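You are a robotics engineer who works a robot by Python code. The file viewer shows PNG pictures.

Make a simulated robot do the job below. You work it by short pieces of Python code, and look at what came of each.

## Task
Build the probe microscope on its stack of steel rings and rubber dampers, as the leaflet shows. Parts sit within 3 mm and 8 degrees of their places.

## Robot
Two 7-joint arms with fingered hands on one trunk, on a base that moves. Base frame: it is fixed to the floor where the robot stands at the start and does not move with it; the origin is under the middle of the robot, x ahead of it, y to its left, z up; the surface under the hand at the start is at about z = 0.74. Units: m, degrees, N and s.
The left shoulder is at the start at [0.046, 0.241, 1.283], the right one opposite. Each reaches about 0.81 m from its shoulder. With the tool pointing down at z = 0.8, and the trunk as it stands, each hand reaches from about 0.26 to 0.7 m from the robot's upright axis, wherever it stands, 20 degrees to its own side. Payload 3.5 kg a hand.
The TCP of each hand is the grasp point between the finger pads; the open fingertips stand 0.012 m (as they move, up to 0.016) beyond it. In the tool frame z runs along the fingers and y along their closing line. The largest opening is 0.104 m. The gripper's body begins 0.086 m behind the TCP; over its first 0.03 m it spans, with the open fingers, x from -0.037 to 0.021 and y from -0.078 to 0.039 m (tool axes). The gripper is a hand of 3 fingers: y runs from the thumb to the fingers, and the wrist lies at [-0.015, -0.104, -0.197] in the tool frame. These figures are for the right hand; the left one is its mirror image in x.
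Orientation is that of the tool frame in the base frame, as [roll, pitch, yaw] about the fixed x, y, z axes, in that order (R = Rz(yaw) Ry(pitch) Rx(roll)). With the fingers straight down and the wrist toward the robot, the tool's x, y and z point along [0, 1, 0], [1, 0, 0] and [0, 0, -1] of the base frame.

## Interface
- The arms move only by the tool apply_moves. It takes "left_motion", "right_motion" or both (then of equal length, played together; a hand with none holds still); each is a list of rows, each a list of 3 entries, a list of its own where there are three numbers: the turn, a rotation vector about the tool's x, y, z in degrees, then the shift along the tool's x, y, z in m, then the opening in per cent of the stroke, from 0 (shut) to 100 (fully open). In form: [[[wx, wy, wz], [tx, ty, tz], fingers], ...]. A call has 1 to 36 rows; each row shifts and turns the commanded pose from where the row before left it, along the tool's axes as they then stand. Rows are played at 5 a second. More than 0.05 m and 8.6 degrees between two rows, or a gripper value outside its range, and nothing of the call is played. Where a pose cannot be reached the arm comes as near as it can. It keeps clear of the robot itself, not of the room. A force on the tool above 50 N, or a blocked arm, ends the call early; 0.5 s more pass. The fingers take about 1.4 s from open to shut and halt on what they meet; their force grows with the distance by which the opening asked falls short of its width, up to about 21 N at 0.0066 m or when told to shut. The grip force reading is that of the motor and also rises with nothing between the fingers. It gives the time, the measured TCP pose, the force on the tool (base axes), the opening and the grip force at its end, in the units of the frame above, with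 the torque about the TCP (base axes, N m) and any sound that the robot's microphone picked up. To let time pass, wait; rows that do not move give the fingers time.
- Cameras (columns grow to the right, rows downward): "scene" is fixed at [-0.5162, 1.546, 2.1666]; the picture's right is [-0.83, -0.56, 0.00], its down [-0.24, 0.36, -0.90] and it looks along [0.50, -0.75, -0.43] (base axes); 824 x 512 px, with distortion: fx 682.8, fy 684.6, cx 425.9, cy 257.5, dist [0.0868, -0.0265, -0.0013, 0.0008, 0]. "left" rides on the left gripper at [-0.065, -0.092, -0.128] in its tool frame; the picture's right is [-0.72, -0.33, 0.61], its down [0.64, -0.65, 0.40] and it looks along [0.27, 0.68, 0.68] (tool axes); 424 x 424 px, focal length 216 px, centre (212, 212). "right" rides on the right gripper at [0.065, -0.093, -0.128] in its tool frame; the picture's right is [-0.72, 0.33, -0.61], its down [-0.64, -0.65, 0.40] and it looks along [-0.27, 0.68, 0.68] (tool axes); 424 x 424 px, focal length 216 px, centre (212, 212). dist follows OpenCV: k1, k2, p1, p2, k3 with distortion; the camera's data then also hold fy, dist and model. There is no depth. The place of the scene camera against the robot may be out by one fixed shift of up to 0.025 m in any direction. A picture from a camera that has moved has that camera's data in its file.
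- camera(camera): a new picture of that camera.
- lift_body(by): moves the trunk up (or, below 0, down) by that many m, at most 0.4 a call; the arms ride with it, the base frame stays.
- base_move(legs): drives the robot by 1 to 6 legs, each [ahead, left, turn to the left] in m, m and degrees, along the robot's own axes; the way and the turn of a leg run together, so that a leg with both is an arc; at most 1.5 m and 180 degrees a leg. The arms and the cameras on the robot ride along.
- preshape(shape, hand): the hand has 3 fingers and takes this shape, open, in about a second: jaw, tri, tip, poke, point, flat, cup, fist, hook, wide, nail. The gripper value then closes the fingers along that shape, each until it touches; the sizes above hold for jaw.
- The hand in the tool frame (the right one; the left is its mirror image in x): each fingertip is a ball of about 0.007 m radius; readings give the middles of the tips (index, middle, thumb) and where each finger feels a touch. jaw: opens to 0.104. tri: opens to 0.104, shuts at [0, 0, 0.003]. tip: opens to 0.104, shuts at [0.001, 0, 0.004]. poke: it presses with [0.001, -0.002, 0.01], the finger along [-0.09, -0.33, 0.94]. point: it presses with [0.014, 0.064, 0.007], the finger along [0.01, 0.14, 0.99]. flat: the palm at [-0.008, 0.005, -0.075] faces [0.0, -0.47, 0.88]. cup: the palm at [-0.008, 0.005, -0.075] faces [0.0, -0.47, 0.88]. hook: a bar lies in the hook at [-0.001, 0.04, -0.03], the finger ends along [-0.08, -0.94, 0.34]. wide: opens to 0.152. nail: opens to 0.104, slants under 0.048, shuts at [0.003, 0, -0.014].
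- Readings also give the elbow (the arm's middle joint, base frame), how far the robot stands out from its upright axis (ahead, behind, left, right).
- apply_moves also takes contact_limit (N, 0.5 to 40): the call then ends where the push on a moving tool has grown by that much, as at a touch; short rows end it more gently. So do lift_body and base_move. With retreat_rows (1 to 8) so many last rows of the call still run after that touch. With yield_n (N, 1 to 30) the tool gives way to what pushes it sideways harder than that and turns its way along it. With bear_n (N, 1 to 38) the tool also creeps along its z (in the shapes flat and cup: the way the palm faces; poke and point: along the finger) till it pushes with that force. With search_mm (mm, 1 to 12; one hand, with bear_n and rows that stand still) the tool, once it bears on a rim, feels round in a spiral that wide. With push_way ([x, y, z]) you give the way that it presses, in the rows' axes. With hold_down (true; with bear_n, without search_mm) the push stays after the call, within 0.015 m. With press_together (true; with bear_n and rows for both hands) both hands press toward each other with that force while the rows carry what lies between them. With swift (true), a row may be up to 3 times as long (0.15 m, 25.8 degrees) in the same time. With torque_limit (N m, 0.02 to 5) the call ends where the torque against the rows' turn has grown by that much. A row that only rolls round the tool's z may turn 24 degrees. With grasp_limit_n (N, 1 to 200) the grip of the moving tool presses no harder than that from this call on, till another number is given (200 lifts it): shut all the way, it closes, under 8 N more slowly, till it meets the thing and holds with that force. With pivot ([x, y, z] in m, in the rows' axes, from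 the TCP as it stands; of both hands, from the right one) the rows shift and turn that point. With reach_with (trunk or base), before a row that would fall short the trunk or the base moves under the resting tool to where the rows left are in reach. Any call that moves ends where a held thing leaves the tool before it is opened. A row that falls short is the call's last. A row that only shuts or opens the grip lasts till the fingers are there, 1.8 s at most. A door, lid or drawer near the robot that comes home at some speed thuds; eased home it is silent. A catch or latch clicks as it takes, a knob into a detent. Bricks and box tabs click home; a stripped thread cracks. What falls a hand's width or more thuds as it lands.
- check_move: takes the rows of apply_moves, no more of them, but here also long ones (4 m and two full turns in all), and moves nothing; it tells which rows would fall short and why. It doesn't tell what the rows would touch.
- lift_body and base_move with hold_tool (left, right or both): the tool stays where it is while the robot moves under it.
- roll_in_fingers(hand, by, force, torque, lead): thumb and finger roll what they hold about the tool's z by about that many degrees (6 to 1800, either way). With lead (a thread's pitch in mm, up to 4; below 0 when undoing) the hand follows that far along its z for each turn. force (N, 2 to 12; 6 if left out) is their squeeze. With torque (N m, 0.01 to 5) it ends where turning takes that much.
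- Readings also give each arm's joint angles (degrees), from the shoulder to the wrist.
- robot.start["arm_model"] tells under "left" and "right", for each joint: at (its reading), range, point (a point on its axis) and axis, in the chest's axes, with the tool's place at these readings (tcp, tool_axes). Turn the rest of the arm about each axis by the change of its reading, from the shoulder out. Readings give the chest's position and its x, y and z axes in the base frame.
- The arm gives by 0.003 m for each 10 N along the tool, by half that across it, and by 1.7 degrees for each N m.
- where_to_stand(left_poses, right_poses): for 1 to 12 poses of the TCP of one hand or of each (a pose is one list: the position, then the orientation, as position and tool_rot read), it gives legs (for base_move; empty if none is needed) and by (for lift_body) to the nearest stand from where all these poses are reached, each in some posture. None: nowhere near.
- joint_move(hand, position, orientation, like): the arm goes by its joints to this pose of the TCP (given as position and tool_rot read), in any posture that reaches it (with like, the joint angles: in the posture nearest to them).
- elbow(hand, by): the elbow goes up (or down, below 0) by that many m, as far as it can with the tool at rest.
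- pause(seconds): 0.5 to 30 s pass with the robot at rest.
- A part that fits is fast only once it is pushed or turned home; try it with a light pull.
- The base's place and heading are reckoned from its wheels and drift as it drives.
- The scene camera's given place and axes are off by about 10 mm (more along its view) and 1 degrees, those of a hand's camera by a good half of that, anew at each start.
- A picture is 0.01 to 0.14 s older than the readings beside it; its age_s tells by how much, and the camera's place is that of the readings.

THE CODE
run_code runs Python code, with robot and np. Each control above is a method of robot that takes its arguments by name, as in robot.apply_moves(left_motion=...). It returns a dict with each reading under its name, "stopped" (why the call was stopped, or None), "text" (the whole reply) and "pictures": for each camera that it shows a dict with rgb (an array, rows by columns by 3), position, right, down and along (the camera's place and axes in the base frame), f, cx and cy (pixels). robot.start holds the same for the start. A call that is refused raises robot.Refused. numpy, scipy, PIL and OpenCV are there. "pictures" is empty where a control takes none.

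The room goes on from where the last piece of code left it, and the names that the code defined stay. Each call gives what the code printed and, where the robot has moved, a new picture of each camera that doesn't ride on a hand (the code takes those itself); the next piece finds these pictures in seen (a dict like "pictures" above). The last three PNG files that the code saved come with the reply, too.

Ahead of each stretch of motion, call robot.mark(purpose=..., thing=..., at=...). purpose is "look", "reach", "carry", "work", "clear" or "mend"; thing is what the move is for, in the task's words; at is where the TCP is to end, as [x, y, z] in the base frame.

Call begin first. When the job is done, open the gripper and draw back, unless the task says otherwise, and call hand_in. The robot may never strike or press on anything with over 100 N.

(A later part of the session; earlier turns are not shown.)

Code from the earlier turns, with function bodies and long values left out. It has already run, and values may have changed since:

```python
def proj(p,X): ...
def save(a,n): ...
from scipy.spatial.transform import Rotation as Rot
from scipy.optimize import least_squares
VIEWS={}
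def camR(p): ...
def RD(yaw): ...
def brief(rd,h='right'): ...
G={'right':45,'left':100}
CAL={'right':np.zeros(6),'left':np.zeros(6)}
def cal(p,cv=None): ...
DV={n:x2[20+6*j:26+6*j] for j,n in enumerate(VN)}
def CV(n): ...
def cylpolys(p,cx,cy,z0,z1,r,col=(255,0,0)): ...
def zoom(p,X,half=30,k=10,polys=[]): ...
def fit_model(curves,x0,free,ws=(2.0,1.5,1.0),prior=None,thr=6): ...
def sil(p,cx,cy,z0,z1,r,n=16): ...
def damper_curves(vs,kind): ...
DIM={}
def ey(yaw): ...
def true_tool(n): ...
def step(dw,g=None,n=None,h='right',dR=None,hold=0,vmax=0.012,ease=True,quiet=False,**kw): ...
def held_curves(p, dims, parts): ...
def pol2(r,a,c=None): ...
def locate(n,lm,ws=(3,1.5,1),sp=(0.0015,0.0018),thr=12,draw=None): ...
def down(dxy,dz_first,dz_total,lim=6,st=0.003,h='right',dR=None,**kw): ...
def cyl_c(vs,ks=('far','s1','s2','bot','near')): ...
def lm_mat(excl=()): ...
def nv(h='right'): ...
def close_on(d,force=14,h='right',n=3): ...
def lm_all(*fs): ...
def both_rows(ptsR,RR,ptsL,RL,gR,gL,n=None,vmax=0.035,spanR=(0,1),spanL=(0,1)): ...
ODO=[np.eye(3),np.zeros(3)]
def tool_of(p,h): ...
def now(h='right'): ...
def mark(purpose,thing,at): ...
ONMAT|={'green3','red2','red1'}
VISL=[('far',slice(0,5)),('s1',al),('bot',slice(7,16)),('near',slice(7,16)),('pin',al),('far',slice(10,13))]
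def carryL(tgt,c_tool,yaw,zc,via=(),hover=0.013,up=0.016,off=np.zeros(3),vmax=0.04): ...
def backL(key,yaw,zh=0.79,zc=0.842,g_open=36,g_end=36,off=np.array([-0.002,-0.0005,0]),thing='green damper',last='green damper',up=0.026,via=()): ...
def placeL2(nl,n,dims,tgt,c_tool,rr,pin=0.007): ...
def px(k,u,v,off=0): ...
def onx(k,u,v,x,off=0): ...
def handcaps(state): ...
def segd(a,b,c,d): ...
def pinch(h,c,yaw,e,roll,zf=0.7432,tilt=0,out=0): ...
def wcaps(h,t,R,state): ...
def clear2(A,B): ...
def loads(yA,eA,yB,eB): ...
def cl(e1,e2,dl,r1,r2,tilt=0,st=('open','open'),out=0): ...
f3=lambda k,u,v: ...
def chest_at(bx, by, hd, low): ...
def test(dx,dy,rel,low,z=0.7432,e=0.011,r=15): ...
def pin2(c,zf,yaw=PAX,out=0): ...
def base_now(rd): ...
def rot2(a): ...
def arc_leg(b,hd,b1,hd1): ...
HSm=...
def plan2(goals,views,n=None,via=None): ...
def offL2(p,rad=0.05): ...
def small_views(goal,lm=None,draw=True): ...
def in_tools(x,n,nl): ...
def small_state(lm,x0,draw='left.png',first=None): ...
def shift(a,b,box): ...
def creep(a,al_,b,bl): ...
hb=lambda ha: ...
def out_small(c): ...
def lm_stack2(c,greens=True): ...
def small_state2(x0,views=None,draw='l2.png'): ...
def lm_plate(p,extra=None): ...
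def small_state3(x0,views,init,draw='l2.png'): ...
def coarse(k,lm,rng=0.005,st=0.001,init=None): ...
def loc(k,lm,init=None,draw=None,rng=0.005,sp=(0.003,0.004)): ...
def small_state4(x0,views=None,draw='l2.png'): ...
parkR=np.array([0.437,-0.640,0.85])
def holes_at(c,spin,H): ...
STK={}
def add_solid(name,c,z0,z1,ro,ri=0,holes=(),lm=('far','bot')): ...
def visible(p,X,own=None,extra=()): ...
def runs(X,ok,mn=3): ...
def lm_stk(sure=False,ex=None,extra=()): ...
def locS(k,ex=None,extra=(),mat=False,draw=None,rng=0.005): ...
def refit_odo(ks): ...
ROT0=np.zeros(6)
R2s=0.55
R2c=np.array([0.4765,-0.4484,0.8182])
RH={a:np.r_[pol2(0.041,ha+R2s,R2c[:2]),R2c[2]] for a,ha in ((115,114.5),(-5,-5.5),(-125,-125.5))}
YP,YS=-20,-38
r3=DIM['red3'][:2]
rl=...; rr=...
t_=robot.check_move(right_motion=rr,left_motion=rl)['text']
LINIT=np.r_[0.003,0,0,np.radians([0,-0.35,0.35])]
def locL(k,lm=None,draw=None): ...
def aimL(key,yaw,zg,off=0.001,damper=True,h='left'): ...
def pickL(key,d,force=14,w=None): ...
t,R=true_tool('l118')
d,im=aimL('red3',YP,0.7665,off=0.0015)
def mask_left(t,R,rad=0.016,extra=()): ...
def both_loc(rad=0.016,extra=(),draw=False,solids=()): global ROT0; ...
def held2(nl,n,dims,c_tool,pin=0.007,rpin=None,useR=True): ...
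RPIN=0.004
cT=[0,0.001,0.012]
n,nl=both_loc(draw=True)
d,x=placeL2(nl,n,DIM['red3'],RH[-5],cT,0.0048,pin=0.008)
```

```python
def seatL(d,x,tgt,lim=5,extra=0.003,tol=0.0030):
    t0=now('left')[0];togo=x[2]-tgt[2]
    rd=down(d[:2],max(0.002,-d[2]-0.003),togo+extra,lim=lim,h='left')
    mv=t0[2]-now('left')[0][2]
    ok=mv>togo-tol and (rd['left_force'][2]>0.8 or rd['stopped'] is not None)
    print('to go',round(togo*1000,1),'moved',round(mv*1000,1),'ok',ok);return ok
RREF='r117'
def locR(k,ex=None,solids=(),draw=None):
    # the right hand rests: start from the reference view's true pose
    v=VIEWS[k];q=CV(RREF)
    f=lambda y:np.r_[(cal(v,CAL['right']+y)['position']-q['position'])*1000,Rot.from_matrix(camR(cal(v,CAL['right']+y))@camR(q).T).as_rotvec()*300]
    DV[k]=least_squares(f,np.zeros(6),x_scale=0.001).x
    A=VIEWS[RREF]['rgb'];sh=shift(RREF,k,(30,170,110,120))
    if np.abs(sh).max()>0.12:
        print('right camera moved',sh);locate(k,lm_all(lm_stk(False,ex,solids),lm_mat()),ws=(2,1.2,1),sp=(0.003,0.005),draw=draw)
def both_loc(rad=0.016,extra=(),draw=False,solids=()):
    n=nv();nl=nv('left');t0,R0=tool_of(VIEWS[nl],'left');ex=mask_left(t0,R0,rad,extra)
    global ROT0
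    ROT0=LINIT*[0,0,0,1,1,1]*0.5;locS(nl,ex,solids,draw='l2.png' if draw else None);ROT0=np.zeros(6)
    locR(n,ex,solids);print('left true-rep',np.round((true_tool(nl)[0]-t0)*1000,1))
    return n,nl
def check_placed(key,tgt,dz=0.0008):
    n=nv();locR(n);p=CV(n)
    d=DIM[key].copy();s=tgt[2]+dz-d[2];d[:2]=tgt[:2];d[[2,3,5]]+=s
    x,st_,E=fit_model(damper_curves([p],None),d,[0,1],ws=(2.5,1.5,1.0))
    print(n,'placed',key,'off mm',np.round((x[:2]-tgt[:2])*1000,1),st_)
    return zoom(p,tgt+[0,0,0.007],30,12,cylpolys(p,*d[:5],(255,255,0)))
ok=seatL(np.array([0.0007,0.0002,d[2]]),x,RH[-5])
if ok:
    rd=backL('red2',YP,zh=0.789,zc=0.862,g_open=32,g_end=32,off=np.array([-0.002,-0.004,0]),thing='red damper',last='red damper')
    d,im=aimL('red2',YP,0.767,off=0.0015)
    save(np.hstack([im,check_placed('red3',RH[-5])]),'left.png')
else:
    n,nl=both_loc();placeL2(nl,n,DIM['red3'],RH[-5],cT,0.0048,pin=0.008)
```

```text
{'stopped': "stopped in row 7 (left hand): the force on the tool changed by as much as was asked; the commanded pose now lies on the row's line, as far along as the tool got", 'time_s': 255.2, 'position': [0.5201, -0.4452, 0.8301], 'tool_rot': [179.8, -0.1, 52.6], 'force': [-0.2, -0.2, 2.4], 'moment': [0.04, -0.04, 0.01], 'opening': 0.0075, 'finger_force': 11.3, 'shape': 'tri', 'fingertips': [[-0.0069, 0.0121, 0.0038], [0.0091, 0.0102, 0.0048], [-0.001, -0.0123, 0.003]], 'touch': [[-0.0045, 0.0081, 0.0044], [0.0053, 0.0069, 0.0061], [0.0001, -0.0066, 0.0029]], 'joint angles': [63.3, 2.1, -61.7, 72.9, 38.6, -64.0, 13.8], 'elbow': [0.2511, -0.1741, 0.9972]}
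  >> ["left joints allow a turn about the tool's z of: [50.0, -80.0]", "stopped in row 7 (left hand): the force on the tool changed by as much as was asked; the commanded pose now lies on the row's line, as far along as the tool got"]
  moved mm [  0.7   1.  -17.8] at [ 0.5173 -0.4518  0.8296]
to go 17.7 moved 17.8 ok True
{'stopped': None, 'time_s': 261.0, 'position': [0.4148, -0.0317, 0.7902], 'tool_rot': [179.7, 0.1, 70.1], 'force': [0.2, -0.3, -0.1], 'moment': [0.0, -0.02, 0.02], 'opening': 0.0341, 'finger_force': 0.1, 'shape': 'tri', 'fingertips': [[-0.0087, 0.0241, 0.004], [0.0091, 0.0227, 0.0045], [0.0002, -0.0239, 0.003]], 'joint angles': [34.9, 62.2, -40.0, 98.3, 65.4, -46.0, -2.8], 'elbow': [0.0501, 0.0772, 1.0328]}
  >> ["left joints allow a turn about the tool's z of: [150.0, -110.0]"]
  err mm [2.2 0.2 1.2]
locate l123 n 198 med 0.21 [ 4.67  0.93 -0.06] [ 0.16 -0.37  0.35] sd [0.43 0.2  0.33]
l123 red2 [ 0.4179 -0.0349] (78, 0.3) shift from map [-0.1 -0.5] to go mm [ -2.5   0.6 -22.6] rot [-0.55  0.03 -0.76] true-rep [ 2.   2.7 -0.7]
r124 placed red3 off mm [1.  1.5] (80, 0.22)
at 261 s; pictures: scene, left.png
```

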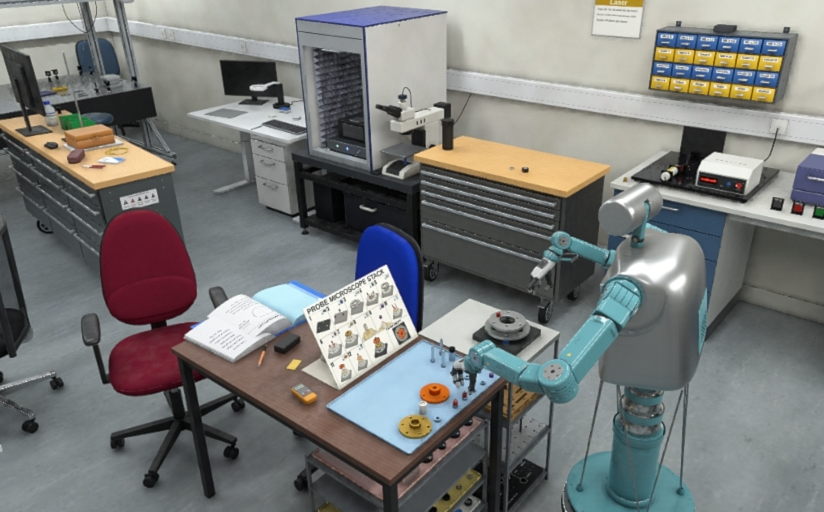

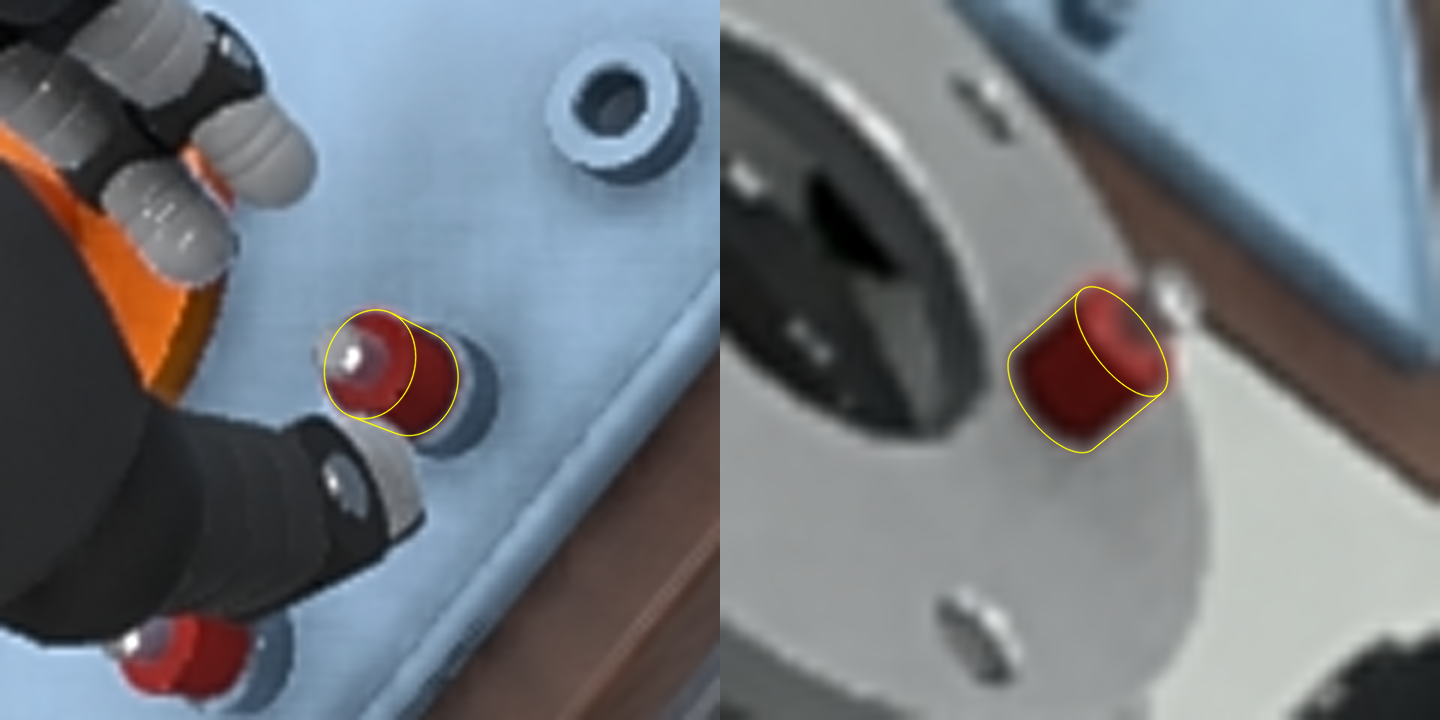

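```python
add_solid('r-5',RH[-5],RH[-5][2]+0.0016,RH[-5][2]+0.0134,0.0079,lm=('s1','s2','bot','far'))
STK['small']['holes']=holes_at(R2c,R2s,[HSm[i] for i in (0,1,2,3,5)])
ok,c=pickL('red2',d,12)
if ok:
    cT=[0,0.001,c[2]-0.0005]
    mark('carry','red damper',RH[-125]+[0,0,0.013])
    rd=carryL(RH[-125],cT,YS,0.86,hover=0.013,off=np.array([-0.001,-0.001,0]))
    n,nl=both_loc()
    d,x=placeL2(nl,n,DIM['red2'],RH[-125],cT,0.0048,pin=0.008)
```

```text
{'stopped': None, 'time_s': 263.7, 'position': [0.4122, -0.0329, 0.7681], 'tool_rot': [179.8, 0.1, 70.1], 'force': [0.6, -1.6, 0.2], 'mean force': [0.7, -0.52, 0.27], 'moment': [-0.01, -0.02, 0.01], 'opening': 0.0068, 'finger_force': 11.5, 'shape': 'tri', 'fingertips': [[-0.0088, 0.0096, 0.0038], [0.0092, 0.011, 0.0038], [-0.0001, -0.0109, 0.0029]], 'touch': [[-0.0058, 0.0075, 0.0051], [0.0052, 0.006, 0.0041], [0.0002, -0.0058, 0.0031]], 'joint angles': [33.2, 60.7, -40.8, 95.8, 64.5, -43.3, -4.4], 'elbow': [0.0511, 0.0724, 1.0234]}
  >> ["left joints allow a turn about the tool's z of: [150.0, -210.0]"]
  moved mm [ -3.1   0.6 -23.2]
locate l125 n 186 med 0.17 [3.47 1.35 1.06] [-0.03 -0.02  0.08] sd [0.38 0.2  0.28]
l125 bottom in tool [0.0007 0.0014 0.0118]
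{'stopped': None, 'time_s': 268.1, 'position': [0.4541, -0.4768, 0.8404], 'tool_rot': [-179.7, -0.3, 52.9], 'force': [0.5, -0.1, 0.2], 'moment': [0.0, 0.0, 0.03], 'opening': 0.0062, 'finger_force': 12.0, 'shape': 'tri', 'fingertips': [[-0.0092, 0.0105, 0.0046], [0.0093, 0.0098, 0.004], [-0.0006, -0.0127, 0.0025]], 'touch': [[-0.007, 0.0059, 0.0055], [0.0047, 0.0065, 0.0052], [-0.0004, -0.0072, 0.0031]], 'joint angles': [58.6, 2.3, -64.3, 88.6, 30.9, -73.5, 25.2], 'elbow': [0.2355, -0.1717, 0.9739]}
  >> ["left joints allow a turn about the tool's z of: [80.0, -80.0]"]
  err mm [-1.1 -0.4 -2.7]
locate l127 n 293 med 0.18 [ 1.86  0.51 -0.98] [ 0.01 -0.    0.03] sd [0.26 0.2  0.15]
left true-rep [1.5 1.1 1. ]
held bottom [ 0.4506 -0.4817  0.8292] (46, 0.21) in tool [-0.0006 -0.0008  0.0115] tilt [1.4 1.6] tip [ 0.4504 -0.4815  0.8212]
held bottom [ 0.4519 -0.4819  0.8289] (79, 0.26) in tool [-0.0001  0.0004  0.0118] tilt [ 0.5 -0.9] tip [ 0.452  -0.4819  0.8209]
l127 r126 tip to go mm [ 1.  -0.1 -2.7] (left only [ 2.6 -0.5 -3. ] ) bottom to go [  1.1  -0.1 -10.7]
at 268 s; pictures: scene, right.png, left.png
```

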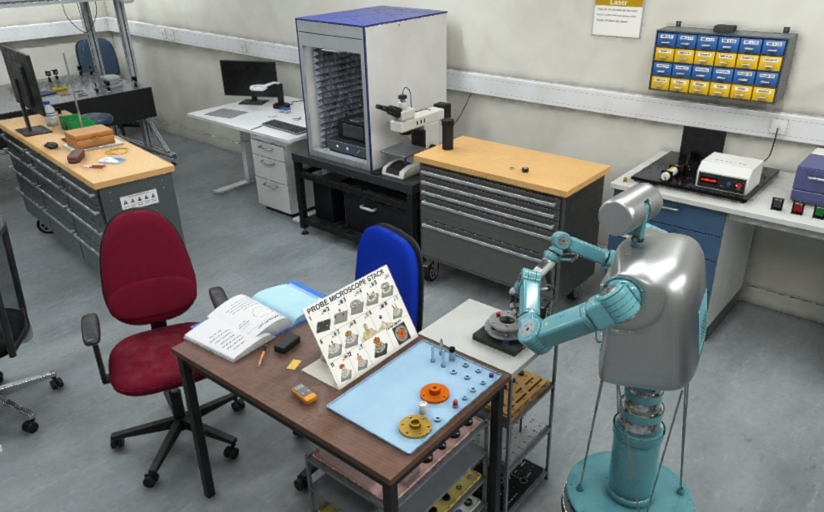

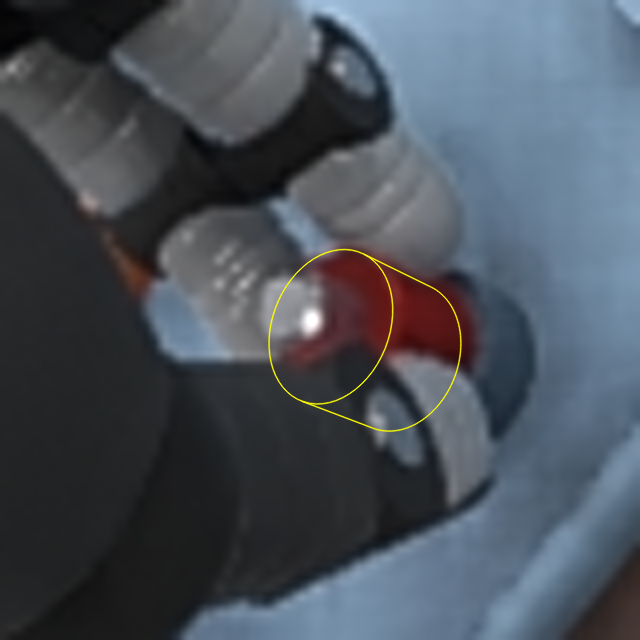

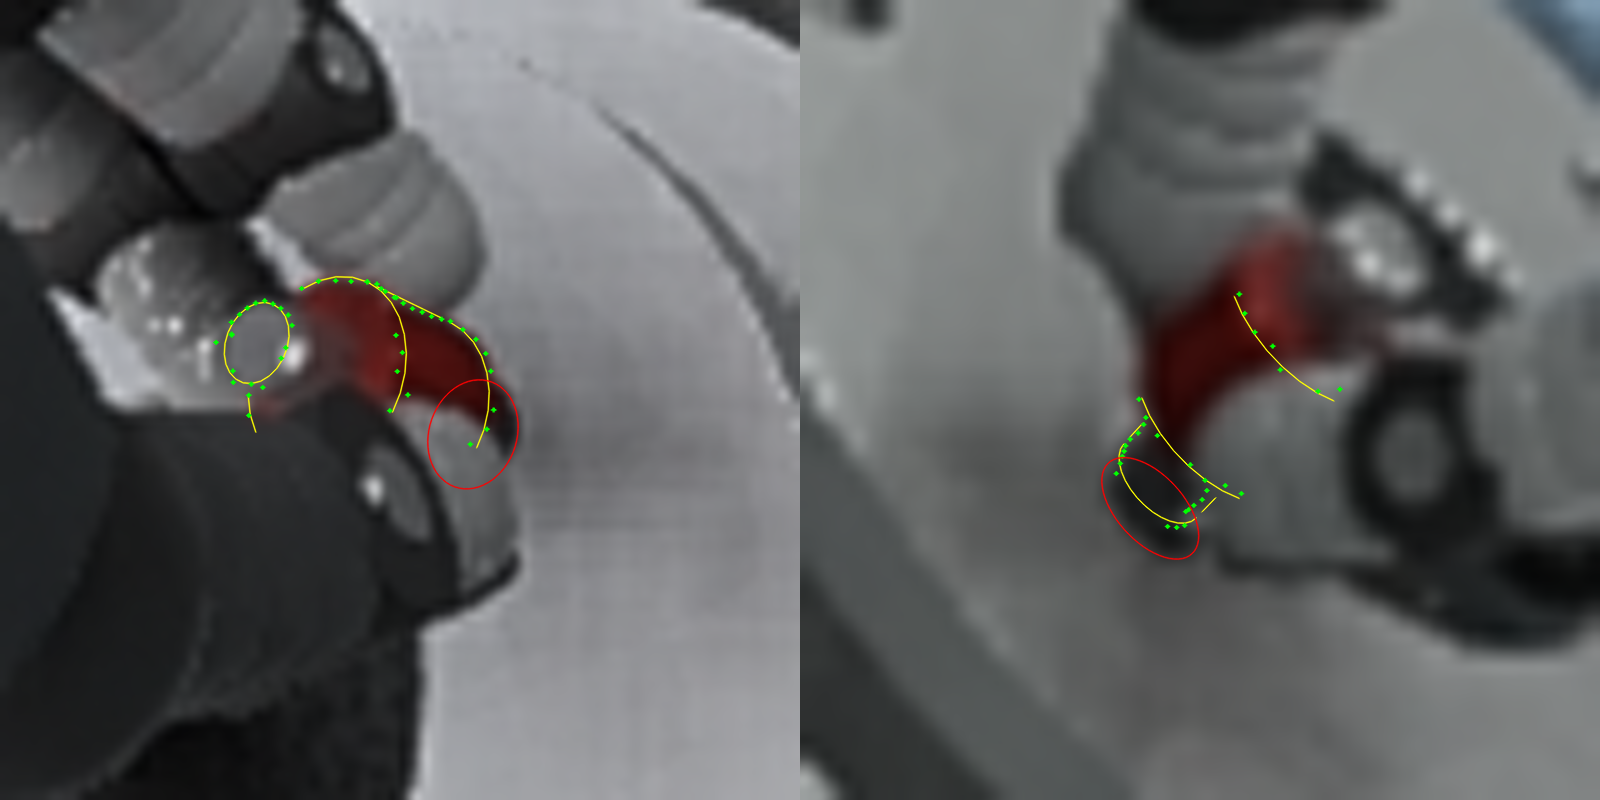

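```python
def seatL(d,x,tgt,lim=5,extra=0.003,tol=0.0033):
    t0=now('left')[0];togo=x[2]-tgt[2]
    rd=down(d[:2],max(0.0008,-d[2]-0.003),togo+extra,lim=lim,h='left')
    mv=t0[2]-now('left')[0][2]
    ok=mv>togo-tol and (rd['left_force'][2]>0.8 or rd['stopped'] is not None)
    print('to go',round(togo*1000,1),'moved',round(mv*1000,1),'ok',ok);return ok
ok=seatL(np.array([0.0014,-0.0003,d[2]]),x,RH[-125])
n,nl=both_loc();d_,x_=placeL2(nl,n,DIM['red2'],RH[-125],cT,0.0048,pin=0.008)
if ok and x_[2]-RH[-125][2]<0.003:
    rd=backL('red1',YP,zh=0.789,zc=0.862,g_open=32,g_end=32,off=np.array([-0.003,-0.003,0]),thing='red damper',last='red damper')
    d,im=aimL('red1',YP,0.7675,off=0.0015)
    save(np.hstack([im,check_placed('red2',RH[-125],0.0016)]),'right.png')
```

```text
{'stopped': "stopped in row 7 (left hand): the force on the tool changed by as much as was asked; the commanded pose now lies on the row's line, as far along as the tool got", 'time_s': 270.1, 'position': [0.4577, -0.4775, 0.8313], 'tool_rot': [-179.7, -0.3, 52.9], 'force': [-1.8, 0.0, 0.8], 'moment': [0.0, 0.02, 0.03], 'opening': 0.0066, 'finger_force': 11.9, 'shape': 'tri', 'fingertips': [[-0.0089, 0.009, 0.0042], [0.0093, 0.0098, 0.004], [-0.0006, -0.0127, 0.0025]], 'touch': [[-0.0054, 0.0062, 0.0036], [0.0051, 0.0061, 0.0062], [-0.0001, -0.0068, 0.0028]], 'joint angles': [58.0, 2.2, -64.5, 87.0, 30.5, -72.0, 24.5], 'elbow': [0.2349, -0.1729, 0.9735]}
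  >> ["left joints allow a turn about the tool's z of: [80.0, -80.0]", "stopped in row 7 (left hand): the force on the tool changed by as much as was asked; the commanded pose now lies on the row's line, as far along as the tool got"]
  moved mm [ 2.6 -0.3 -9.4] at [ 0.4527 -0.4831  0.8303]
to go 10.7 moved 9.4 ok True
locate l129 n 285 med 0.19 [ 1.94 -0.53 -1.03] [-0.16  0.    0.09] sd [0.25 0.2  0.14]
right camera moved [0.13 0.09]
locate r128 n 549 med 0.24 [ 1.5  -1.07 -1.02] [0.01 0.02 0.19] sd [0.23 0.24 0.3 ]
left true-rep [1.  1.5 1.3]
held bottom [ 0.4542 -0.4817  0.8181] (53, 0.2) in tool [0.0001 0.0005 0.0136] tilt [1.1 3. ] tip [ 0.4538 -0.4816  0.8101]
held bottom [ 0.4536 -0.4818  0.8199] (81, 0.24) in tool [-0.0002  0.      0.0117] tilt [0.3 0.2] tip [ 0.4536 -0.4817  0.8119]
l129 r128 tip to go mm [-0.6 -0.3  6.3] (left only [-0.8 -0.4  8.1] ) bottom to go [-0.6 -0.2 -1.7]
{'stopped': None, 'time_s': 276.4, 'position': [0.422, 0.0203, 0.7903], 'tool_rot': [179.8, -0.1, 70.2], 'force': [-0.4, 0.7, -0.8], 'moment': [-0.01, 0.01, 0.0], 'opening': 0.0337, 'finger_force': 0.2, 'shape': 'tri', 'fingertips': [[-0.0093, 0.0235, 0.0043], [0.009, 0.0246, 0.0043], [-0.0005, -0.0254, 0.0031]], 'joint angles': [34.9, 62.4, -36.1, 88.6, 75.9, -46.5, -17.5], 'elbow': [0.0516, 0.0814, 1.0321]}
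  >> ["left joints allow a turn about the tool's z of: [80.0, -190.0]"]
  err mm [ 3.2  0.3 -0.2]
locate l130 n 216 med 0.17 [ 4.66  1.66 -1.02] [ 0.11 -0.22  0.12] sd [0.19 0.16 0.19]
l130 red1 [0.4225 0.0167] (84, 0.18) shift from map [-0.3 -0.1] to go mm [ -3.5  -0.5 -21.9] rot [-0.41 -0.01 -0.61] true-rep [2.8 3.2 0.6]
r131 placed red2 off mm [1.  0.3] (77, 0.21)
at 276 s; pictures: scene, left.png, right.png
```

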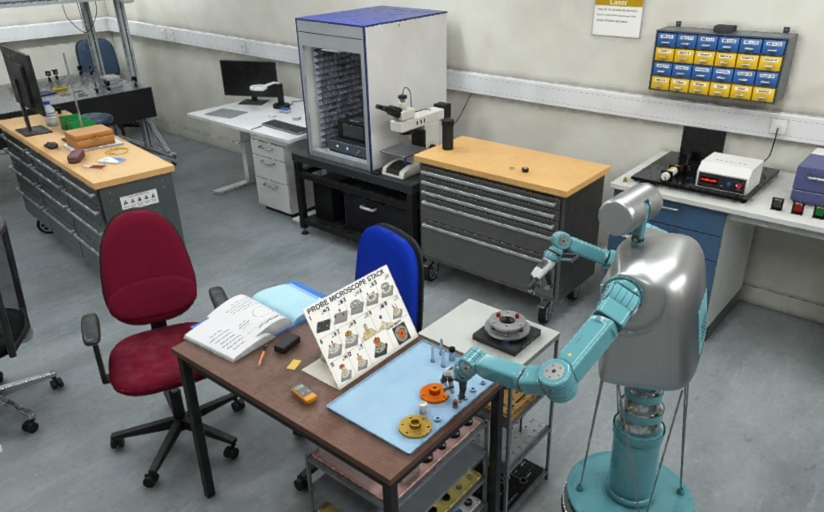

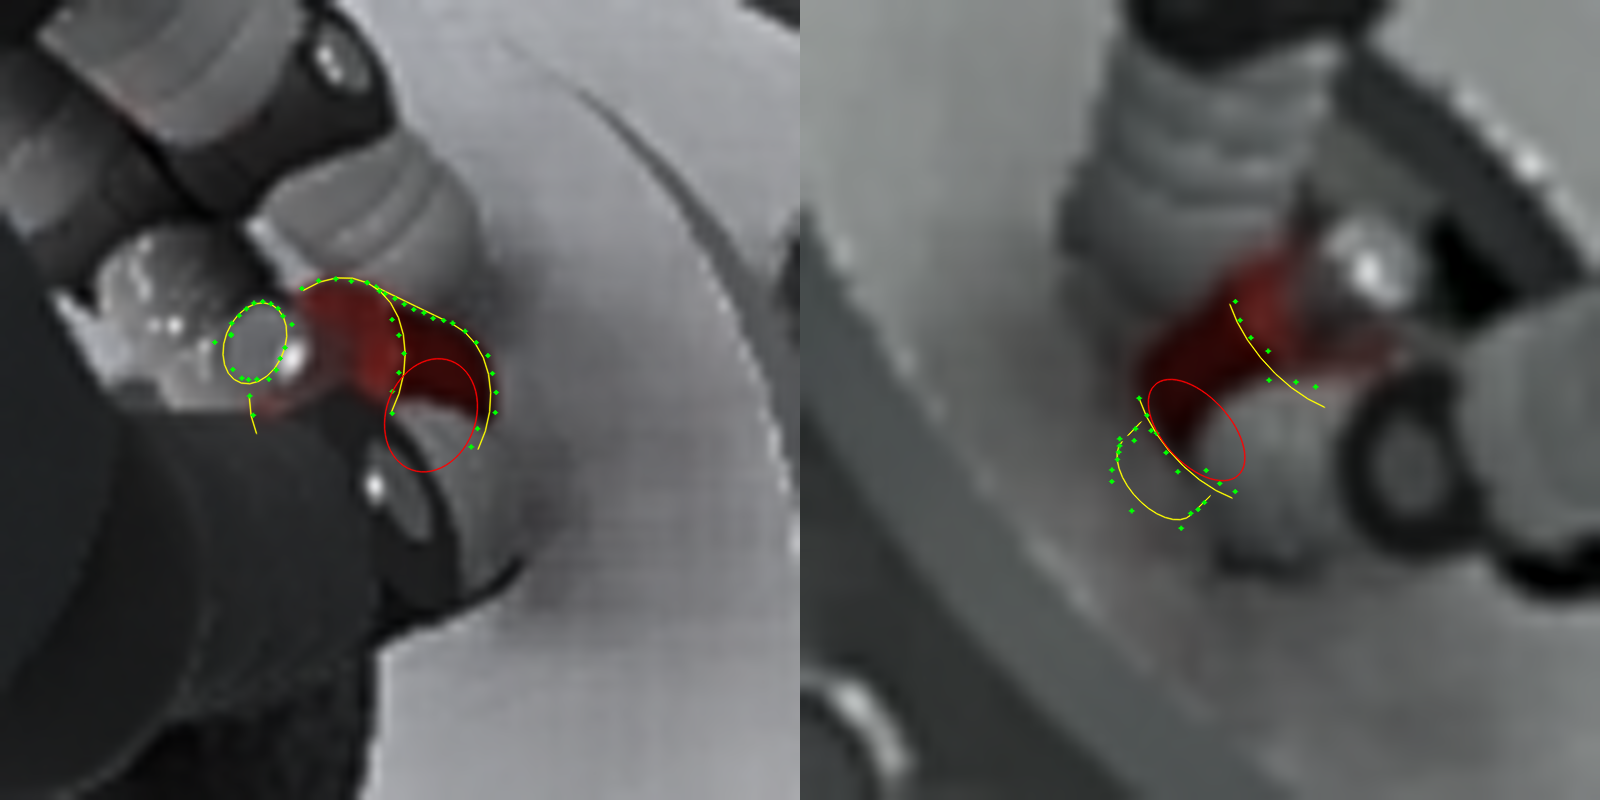

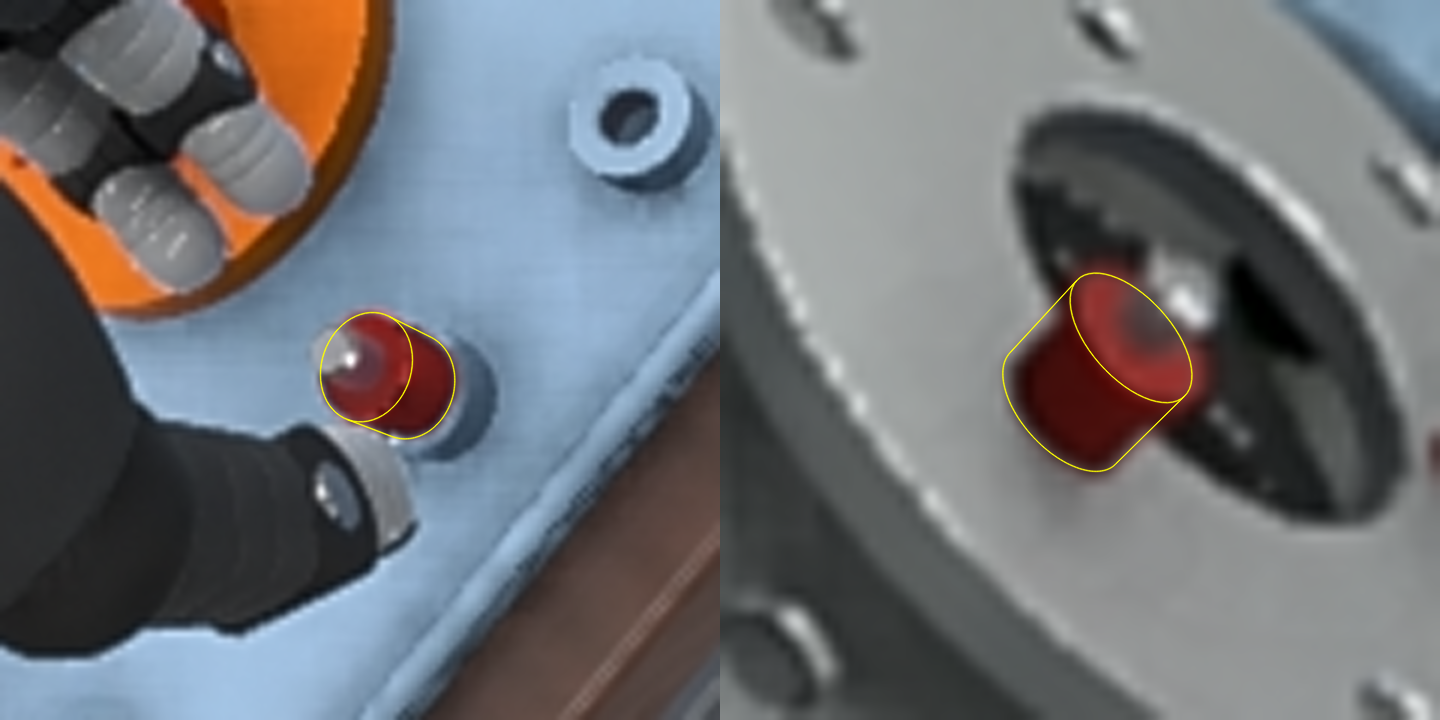

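```python
add_solid('r-125',RH[-125]+[0.0006,0.0002,0],RH[-5][2]+0.0016,RH[-5][2]+0.0134,0.0079,lm=('s1','s2','bot','far'))
STK['small']['holes']=holes_at(R2c,R2s,[HSm[i] for i in (0,1,2,3)])
ok,c=pickL('red1',d,12)
if ok:
    cT=[0,0.0005,c[2]-0.0005]
    mark('carry','red damper',RH[115]+[0,0,0.013])
    rd=carryL(RH[115],cT,YS,0.862,hover=0.016,off=np.array([0.001,-0.001,0]))
    n,nl=both_loc()
    d,x=placeL2(nl,n,DIM['red1'],RH[115],cT,0.0048,pin=0.008)
```

```text
{'stopped': None, 'time_s': 279.1, 'position': [0.4189, 0.0211, 0.7674], 'tool_rot': [179.8, -0.2, 70.2], 'force': [1.0, 0.8, 0.1], 'mean force': [0.33, -0.09, 0.25], 'moment': [0.02, 0.02, 0.0], 'opening': 0.0086, 'finger_force': 8.8, 'shape': 'tri', 'fingertips': [[-0.0088, 0.0121, 0.0046], [0.0082, 0.0105, 0.0046], [0.0002, -0.0119, 0.0029]], 'touch': [[-0.0061, 0.0088, 0.0046], [0.0039, 0.0069, 0.005], [-0.0001, -0.0065, 0.0026]], 'joint angles': [33.3, 60.8, -36.6, 86.2, 75.7, -44.1, -19.6], 'elbow': [0.0527, 0.0759, 1.0275]}
  >> ["left joints allow a turn about the tool's z of: [80.0, -180.0]"]
  moved mm [ -1.4   0.9 -21.3]
locate l132 n 198 med 0.17 [4.58 0.45 0.06] [ 0.15 -0.28  0.27] sd [0.24 0.14 0.16]
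l132 bottom in tool [-0.0013  0.0014  0.0126]
{'stopped': None, 'time_s': 283.3, 'position': [0.4618, -0.4075, 0.844], 'tool_rot': [-179.5, 0.2, 52.7], 'force': [1.1, -0.3, 0.1], 'moment': [0.01, 0.02, -0.01], 'opening': 0.0087, 'finger_force': 8.2, 'shape': 'tri', 'fingertips': [[-0.0088, 0.0121, 0.0046], [0.0078, 0.0086, 0.0041], [0.0002, -0.0119, 0.0029]], 'touch': [[-0.006, 0.008, 0.0045], [0.0039, 0.0058, 0.0041], [-0.0012, -0.0065, 0.0027]], 'joint angles': [57.4, 12.8, -60.0, 95.3, 37.0, -73.2, 19.9], 'elbow': [0.2239, -0.1182, 0.9776]}
  >> ["left joints allow a turn about the tool's z of: [90.0, -80.0]"]
  err mm [-1.4 -1.8 -2.2]
locate l134 n 354 med 0.18 [ 2.66 -1.74  0.02] [-0.19 -0.48  0.09] sd [0.25 0.2  0.13]
right camera moved [ 0.03 -0.15]
locate r133 n 679 med 0.27 [ 1.34 -0.28 -0.15] [0.   0.14 0.19] sd [0.2  0.2  0.24]
left true-rep [-0.1  1.9 -0.3]
held bottom [ 0.4562 -0.414   0.8316] (56, 0.16) in tool [-0.0028 -0.0003  0.0123] tilt [-0.8  3.1] tip [ 0.4558 -0.4141  0.8236]
held bottom [ 0.4563 -0.414   0.8321] (91, 0.2) in tool [-0.0027 -0.0002  0.0118] tilt [-1.1  1.5] tip [ 0.4561 -0.4142  0.8241]
l134 r133 tip to go mm [ 3.   2.9 -5.9] (left only [ 3.3  2.8 -5.4] ) bottom to go [  2.8   2.7 -13.9]
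at 283 s; pictures: scene, right.png, left.png
```

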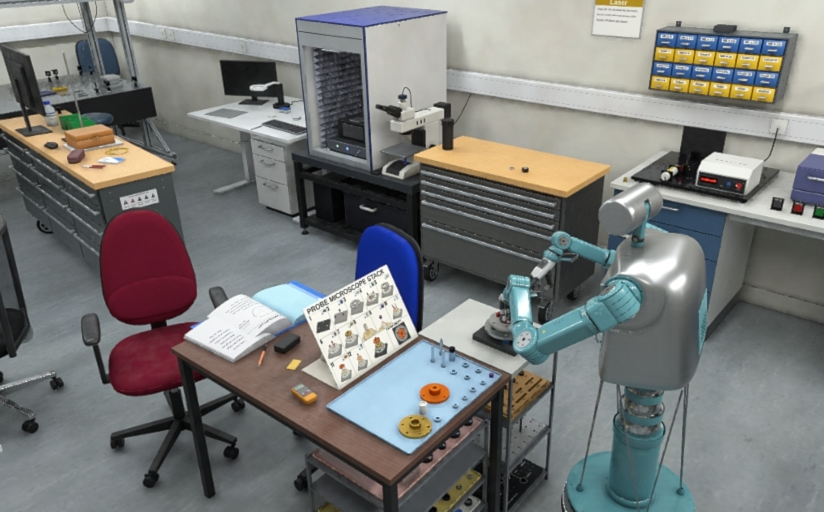

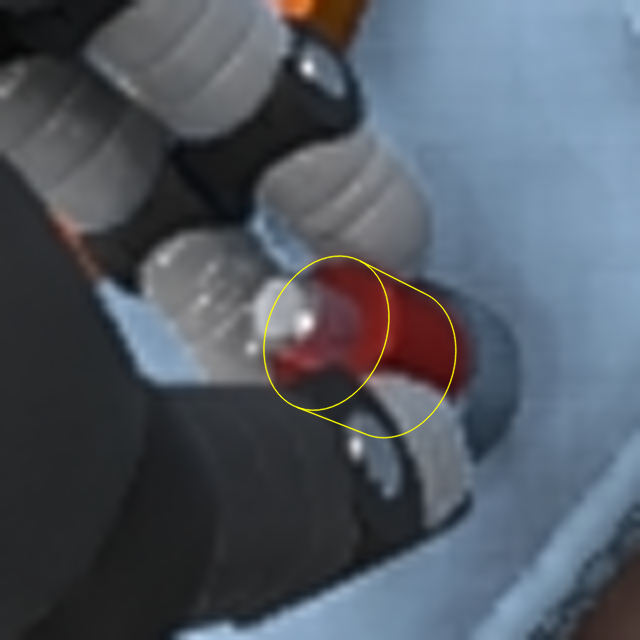

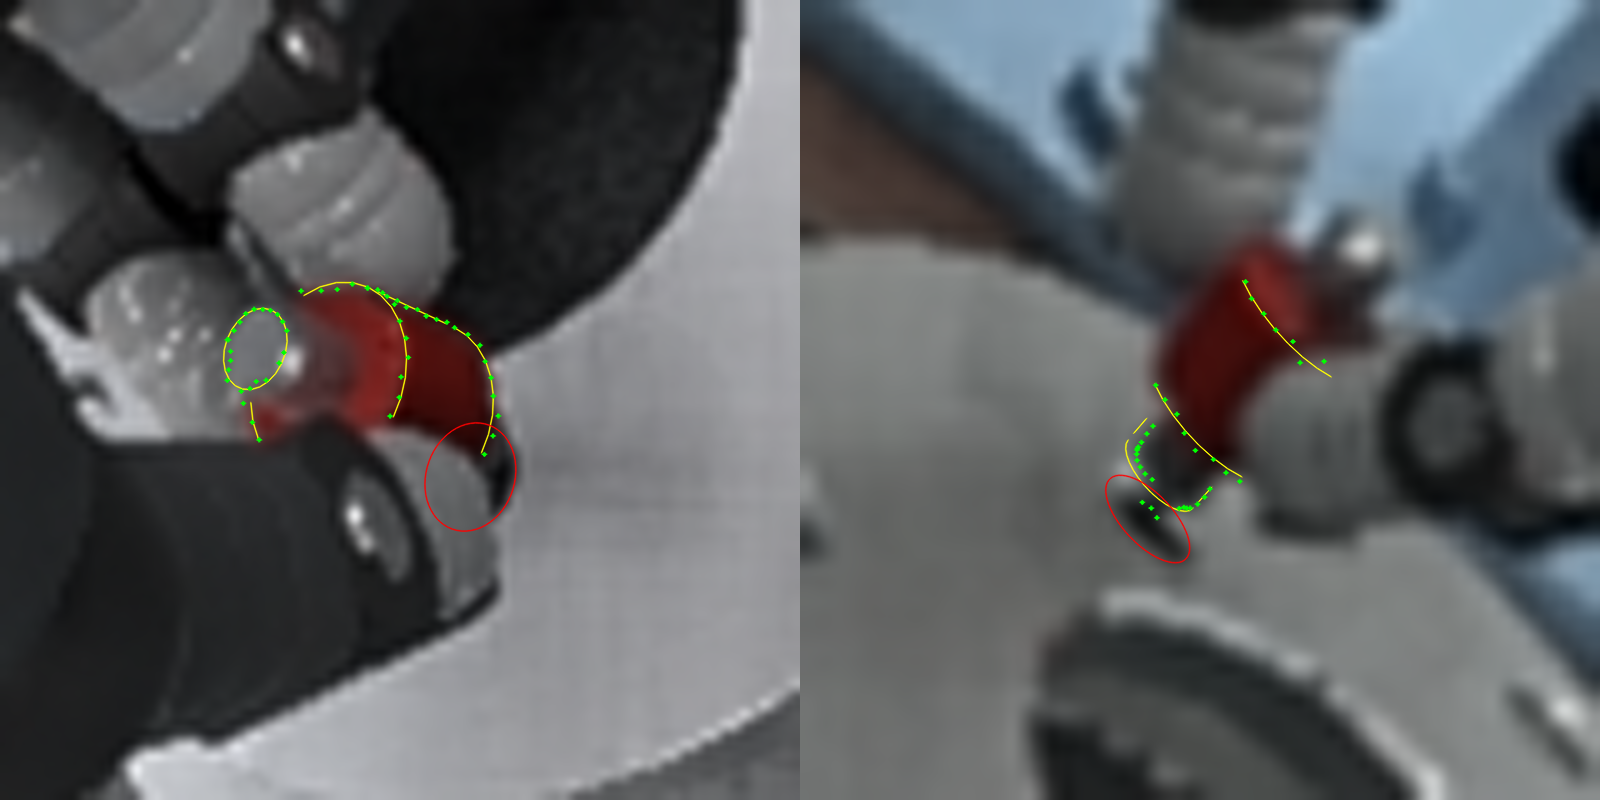

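```python
t0=now('left')[0]
rd=down([0.0029,0.0027],0.0025,0.0139+0.003,lim=5,h='left')
n,nl=both_loc();d_,x_=placeL2(nl,n,DIM['red1'],RH[115],[-0.002,0,0.012],0.0048,pin=0.008)
```

```text
{'stopped': "stopped in row 6 (left hand): the force on the tool changed by as much as was asked; the commanded pose now lies on the row's line, as far along as the tool got", 'time_s': 285.1, 'position': [0.4636, -0.4037, 0.8371], 'tool_rot': [-179.6, 0.2, 52.7], 'force': [-1.2, -0.5, -0.4], 'moment': [-0.04, -0.01, -0.04], 'opening': 0.0088, 'finger_force': 11.0, 'shape': 'tri', 'fingertips': [[-0.0088, 0.0125, 0.0039], [0.0089, 0.0091, 0.0034], [0.0002, -0.0119, 0.0029]], 'touch': [[-0.0065, 0.0084, 0.0036], [0.0054, 0.0059, 0.0033], [-0.002, -0.0061, 0.0024]], 'joint angles': [56.8, 13.1, -60.0, 94.2, 36.9, -71.8, 18.9], 'elbow': [0.2225, -0.116, 0.9711]}
  >> ["left joints allow a turn about the tool's z of: [90.0, -90.0]", "stopped in row 6 (left hand): the force on the tool changed by as much as was asked; the commanded pose now lies on the row's line, as far along as the tool got"]
  moved mm [ 3.2  4.8 -7.2] at [ 0.4616 -0.4089  0.8369]
locate l136 n 350 med 0.19 [ 0.82 -0.86  0.48] [-0.32 -0.32  0.19] sd [0.24 0.19 0.12]
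left true-rep [-0.1 -0.2 -0.3]
held bottom [ 0.4598 -0.411   0.8246] (53, 0.16) in tool [-0.0023 -0.0001  0.0121] tilt [-0.2  2.8] tip [ 0.4595 -0.411   0.8166]
held bottom [ 0.4598 -0.4112  0.8262] (88, 0.24) in tool [-0.0025 -0.0001  0.0104] tilt [-1.6 -1.7] tip [ 0.46   -0.4114  0.8182]
l136 r135 tip to go mm [-0.9  0.1  0. ] (left only [-0.3 -0.2  1.6] ) bottom to go [-0.6 -0.1 -8. ]
at 285 s; pictures: scene, left.png
```

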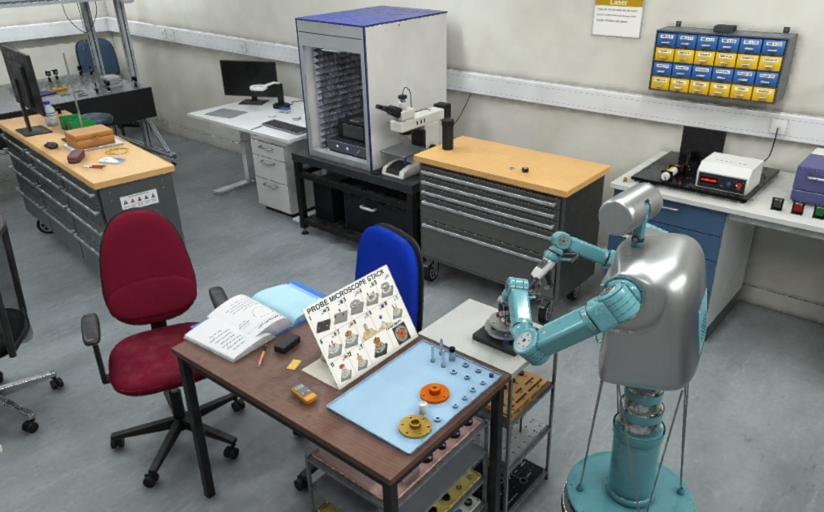

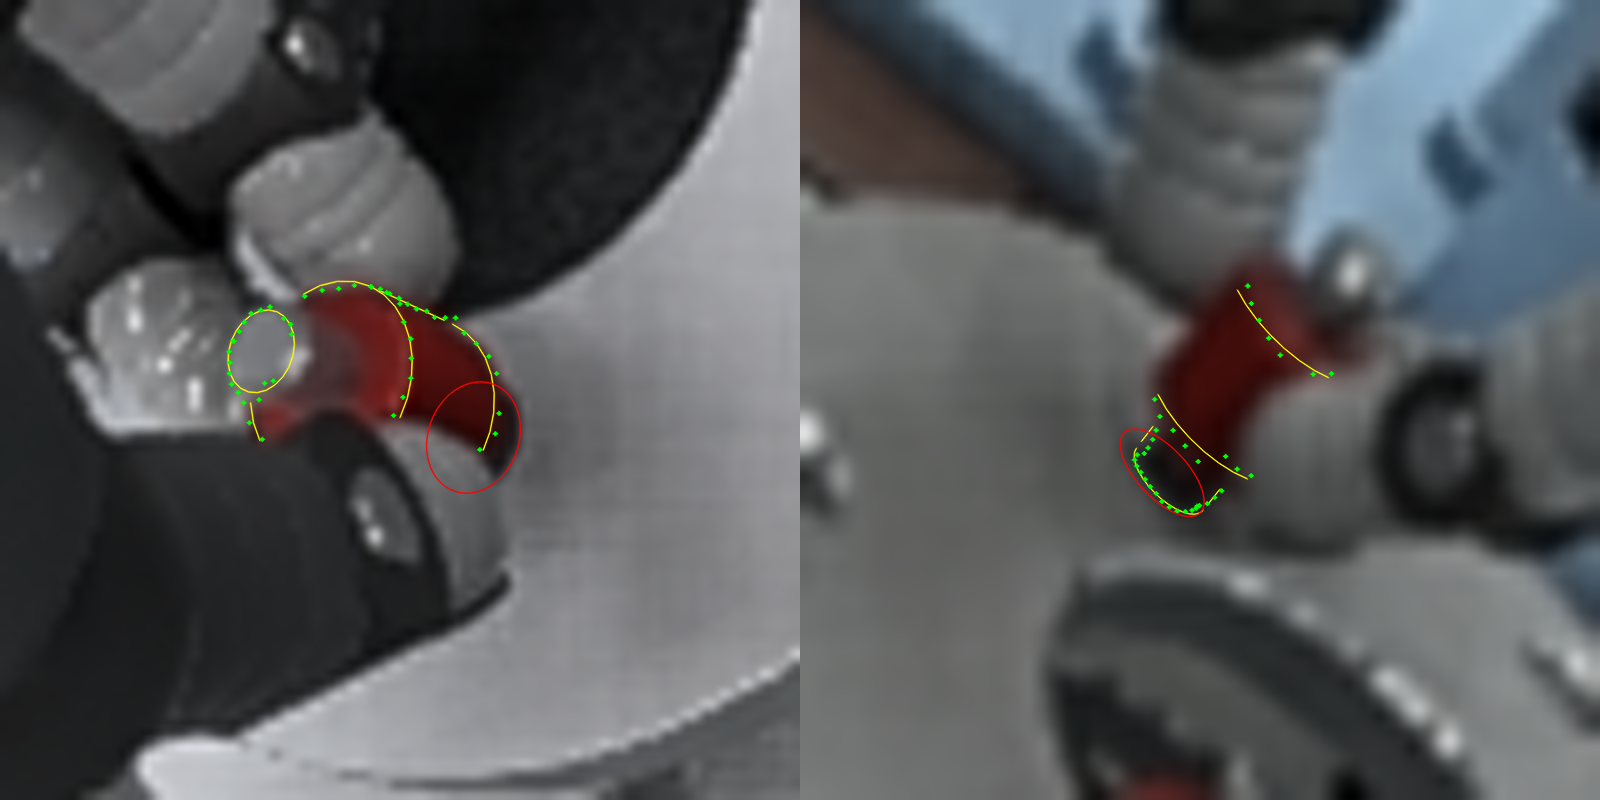

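```python
rd=down([-0.0007,-0.0001],0.0004,0.0095,lim=5,st=0.0023,h='left')
n,nl=both_loc();d_,x_=placeL2(nl,n,DIM['red1'],RH[115],[-0.002,0,0.012],0.0048,pin=0.008)
```

```text
{'stopped': "stopped in row 6 (left hand): the force on the tool changed by as much as was asked; the commanded pose now lies on the row's line, as far along as the tool got", 'time_s': 287.1, 'position': [0.4628, -0.4051, 0.8326], 'tool_rot': [-179.6, 0.1, 52.7], 'force': [-0.4, 0.0, 1.8], 'moment': [0.01, 0.0, 0.05], 'opening': 0.0092, 'finger_force': 12.3, 'shape': 'tri', 'fingertips': [[-0.0085, 0.0124, 0.0041], [0.0089, 0.0091, 0.0034], [-0.0007, -0.0115, 0.002]], 'touch': [[-0.0061, 0.0074, 0.0024], [0.0043, 0.0053, 0.0039], [-0.0008, -0.0066, 0.0035]], 'joint angles': [56.3, 13.0, -60.2, 93.8, 36.4, -71.1, 18.9], 'elbow': [0.2184, -0.1155, 0.9734]}
  >> ["left joints allow a turn about the tool's z of: [90.0, -90.0]", "stopped in row 6 (left hand): the force on the tool changed by as much as was asked; the commanded pose now lies on the row's line, as far along as the tool got"]
  moved mm [-1.6 -1.8 -5.4] at [ 0.4599 -0.4108  0.8315]
locate l138 n 352 med 0.2 [ 2.49 -0.43  0.56] [-0.36 -0.39  0.07] sd [0.23 0.18 0.12]
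left true-rep [ 1.3  0.9 -0.4]
held bottom [ 0.4587 -0.4116  0.8207] (54, 0.11) in tool [-0.0028 -0.0009  0.0105] tilt [-0.5  1.7] tip [ 0.4584 -0.4117  0.8127]
held bottom [ 0.4607 -0.4122  0.8197] (85, 0.21) in tool [-0.002   0.001   0.0114] tilt [-2.1 -2.1] tip [ 0.461  -0.4125  0.8117]
l138 r137 tip to go mm [-1.8  1.2  6.5] (left only [0.7 0.4 5.5] ) bottom to go [-1.5  0.9 -1.5]
at 287 s; pictures: scene, left.png
```

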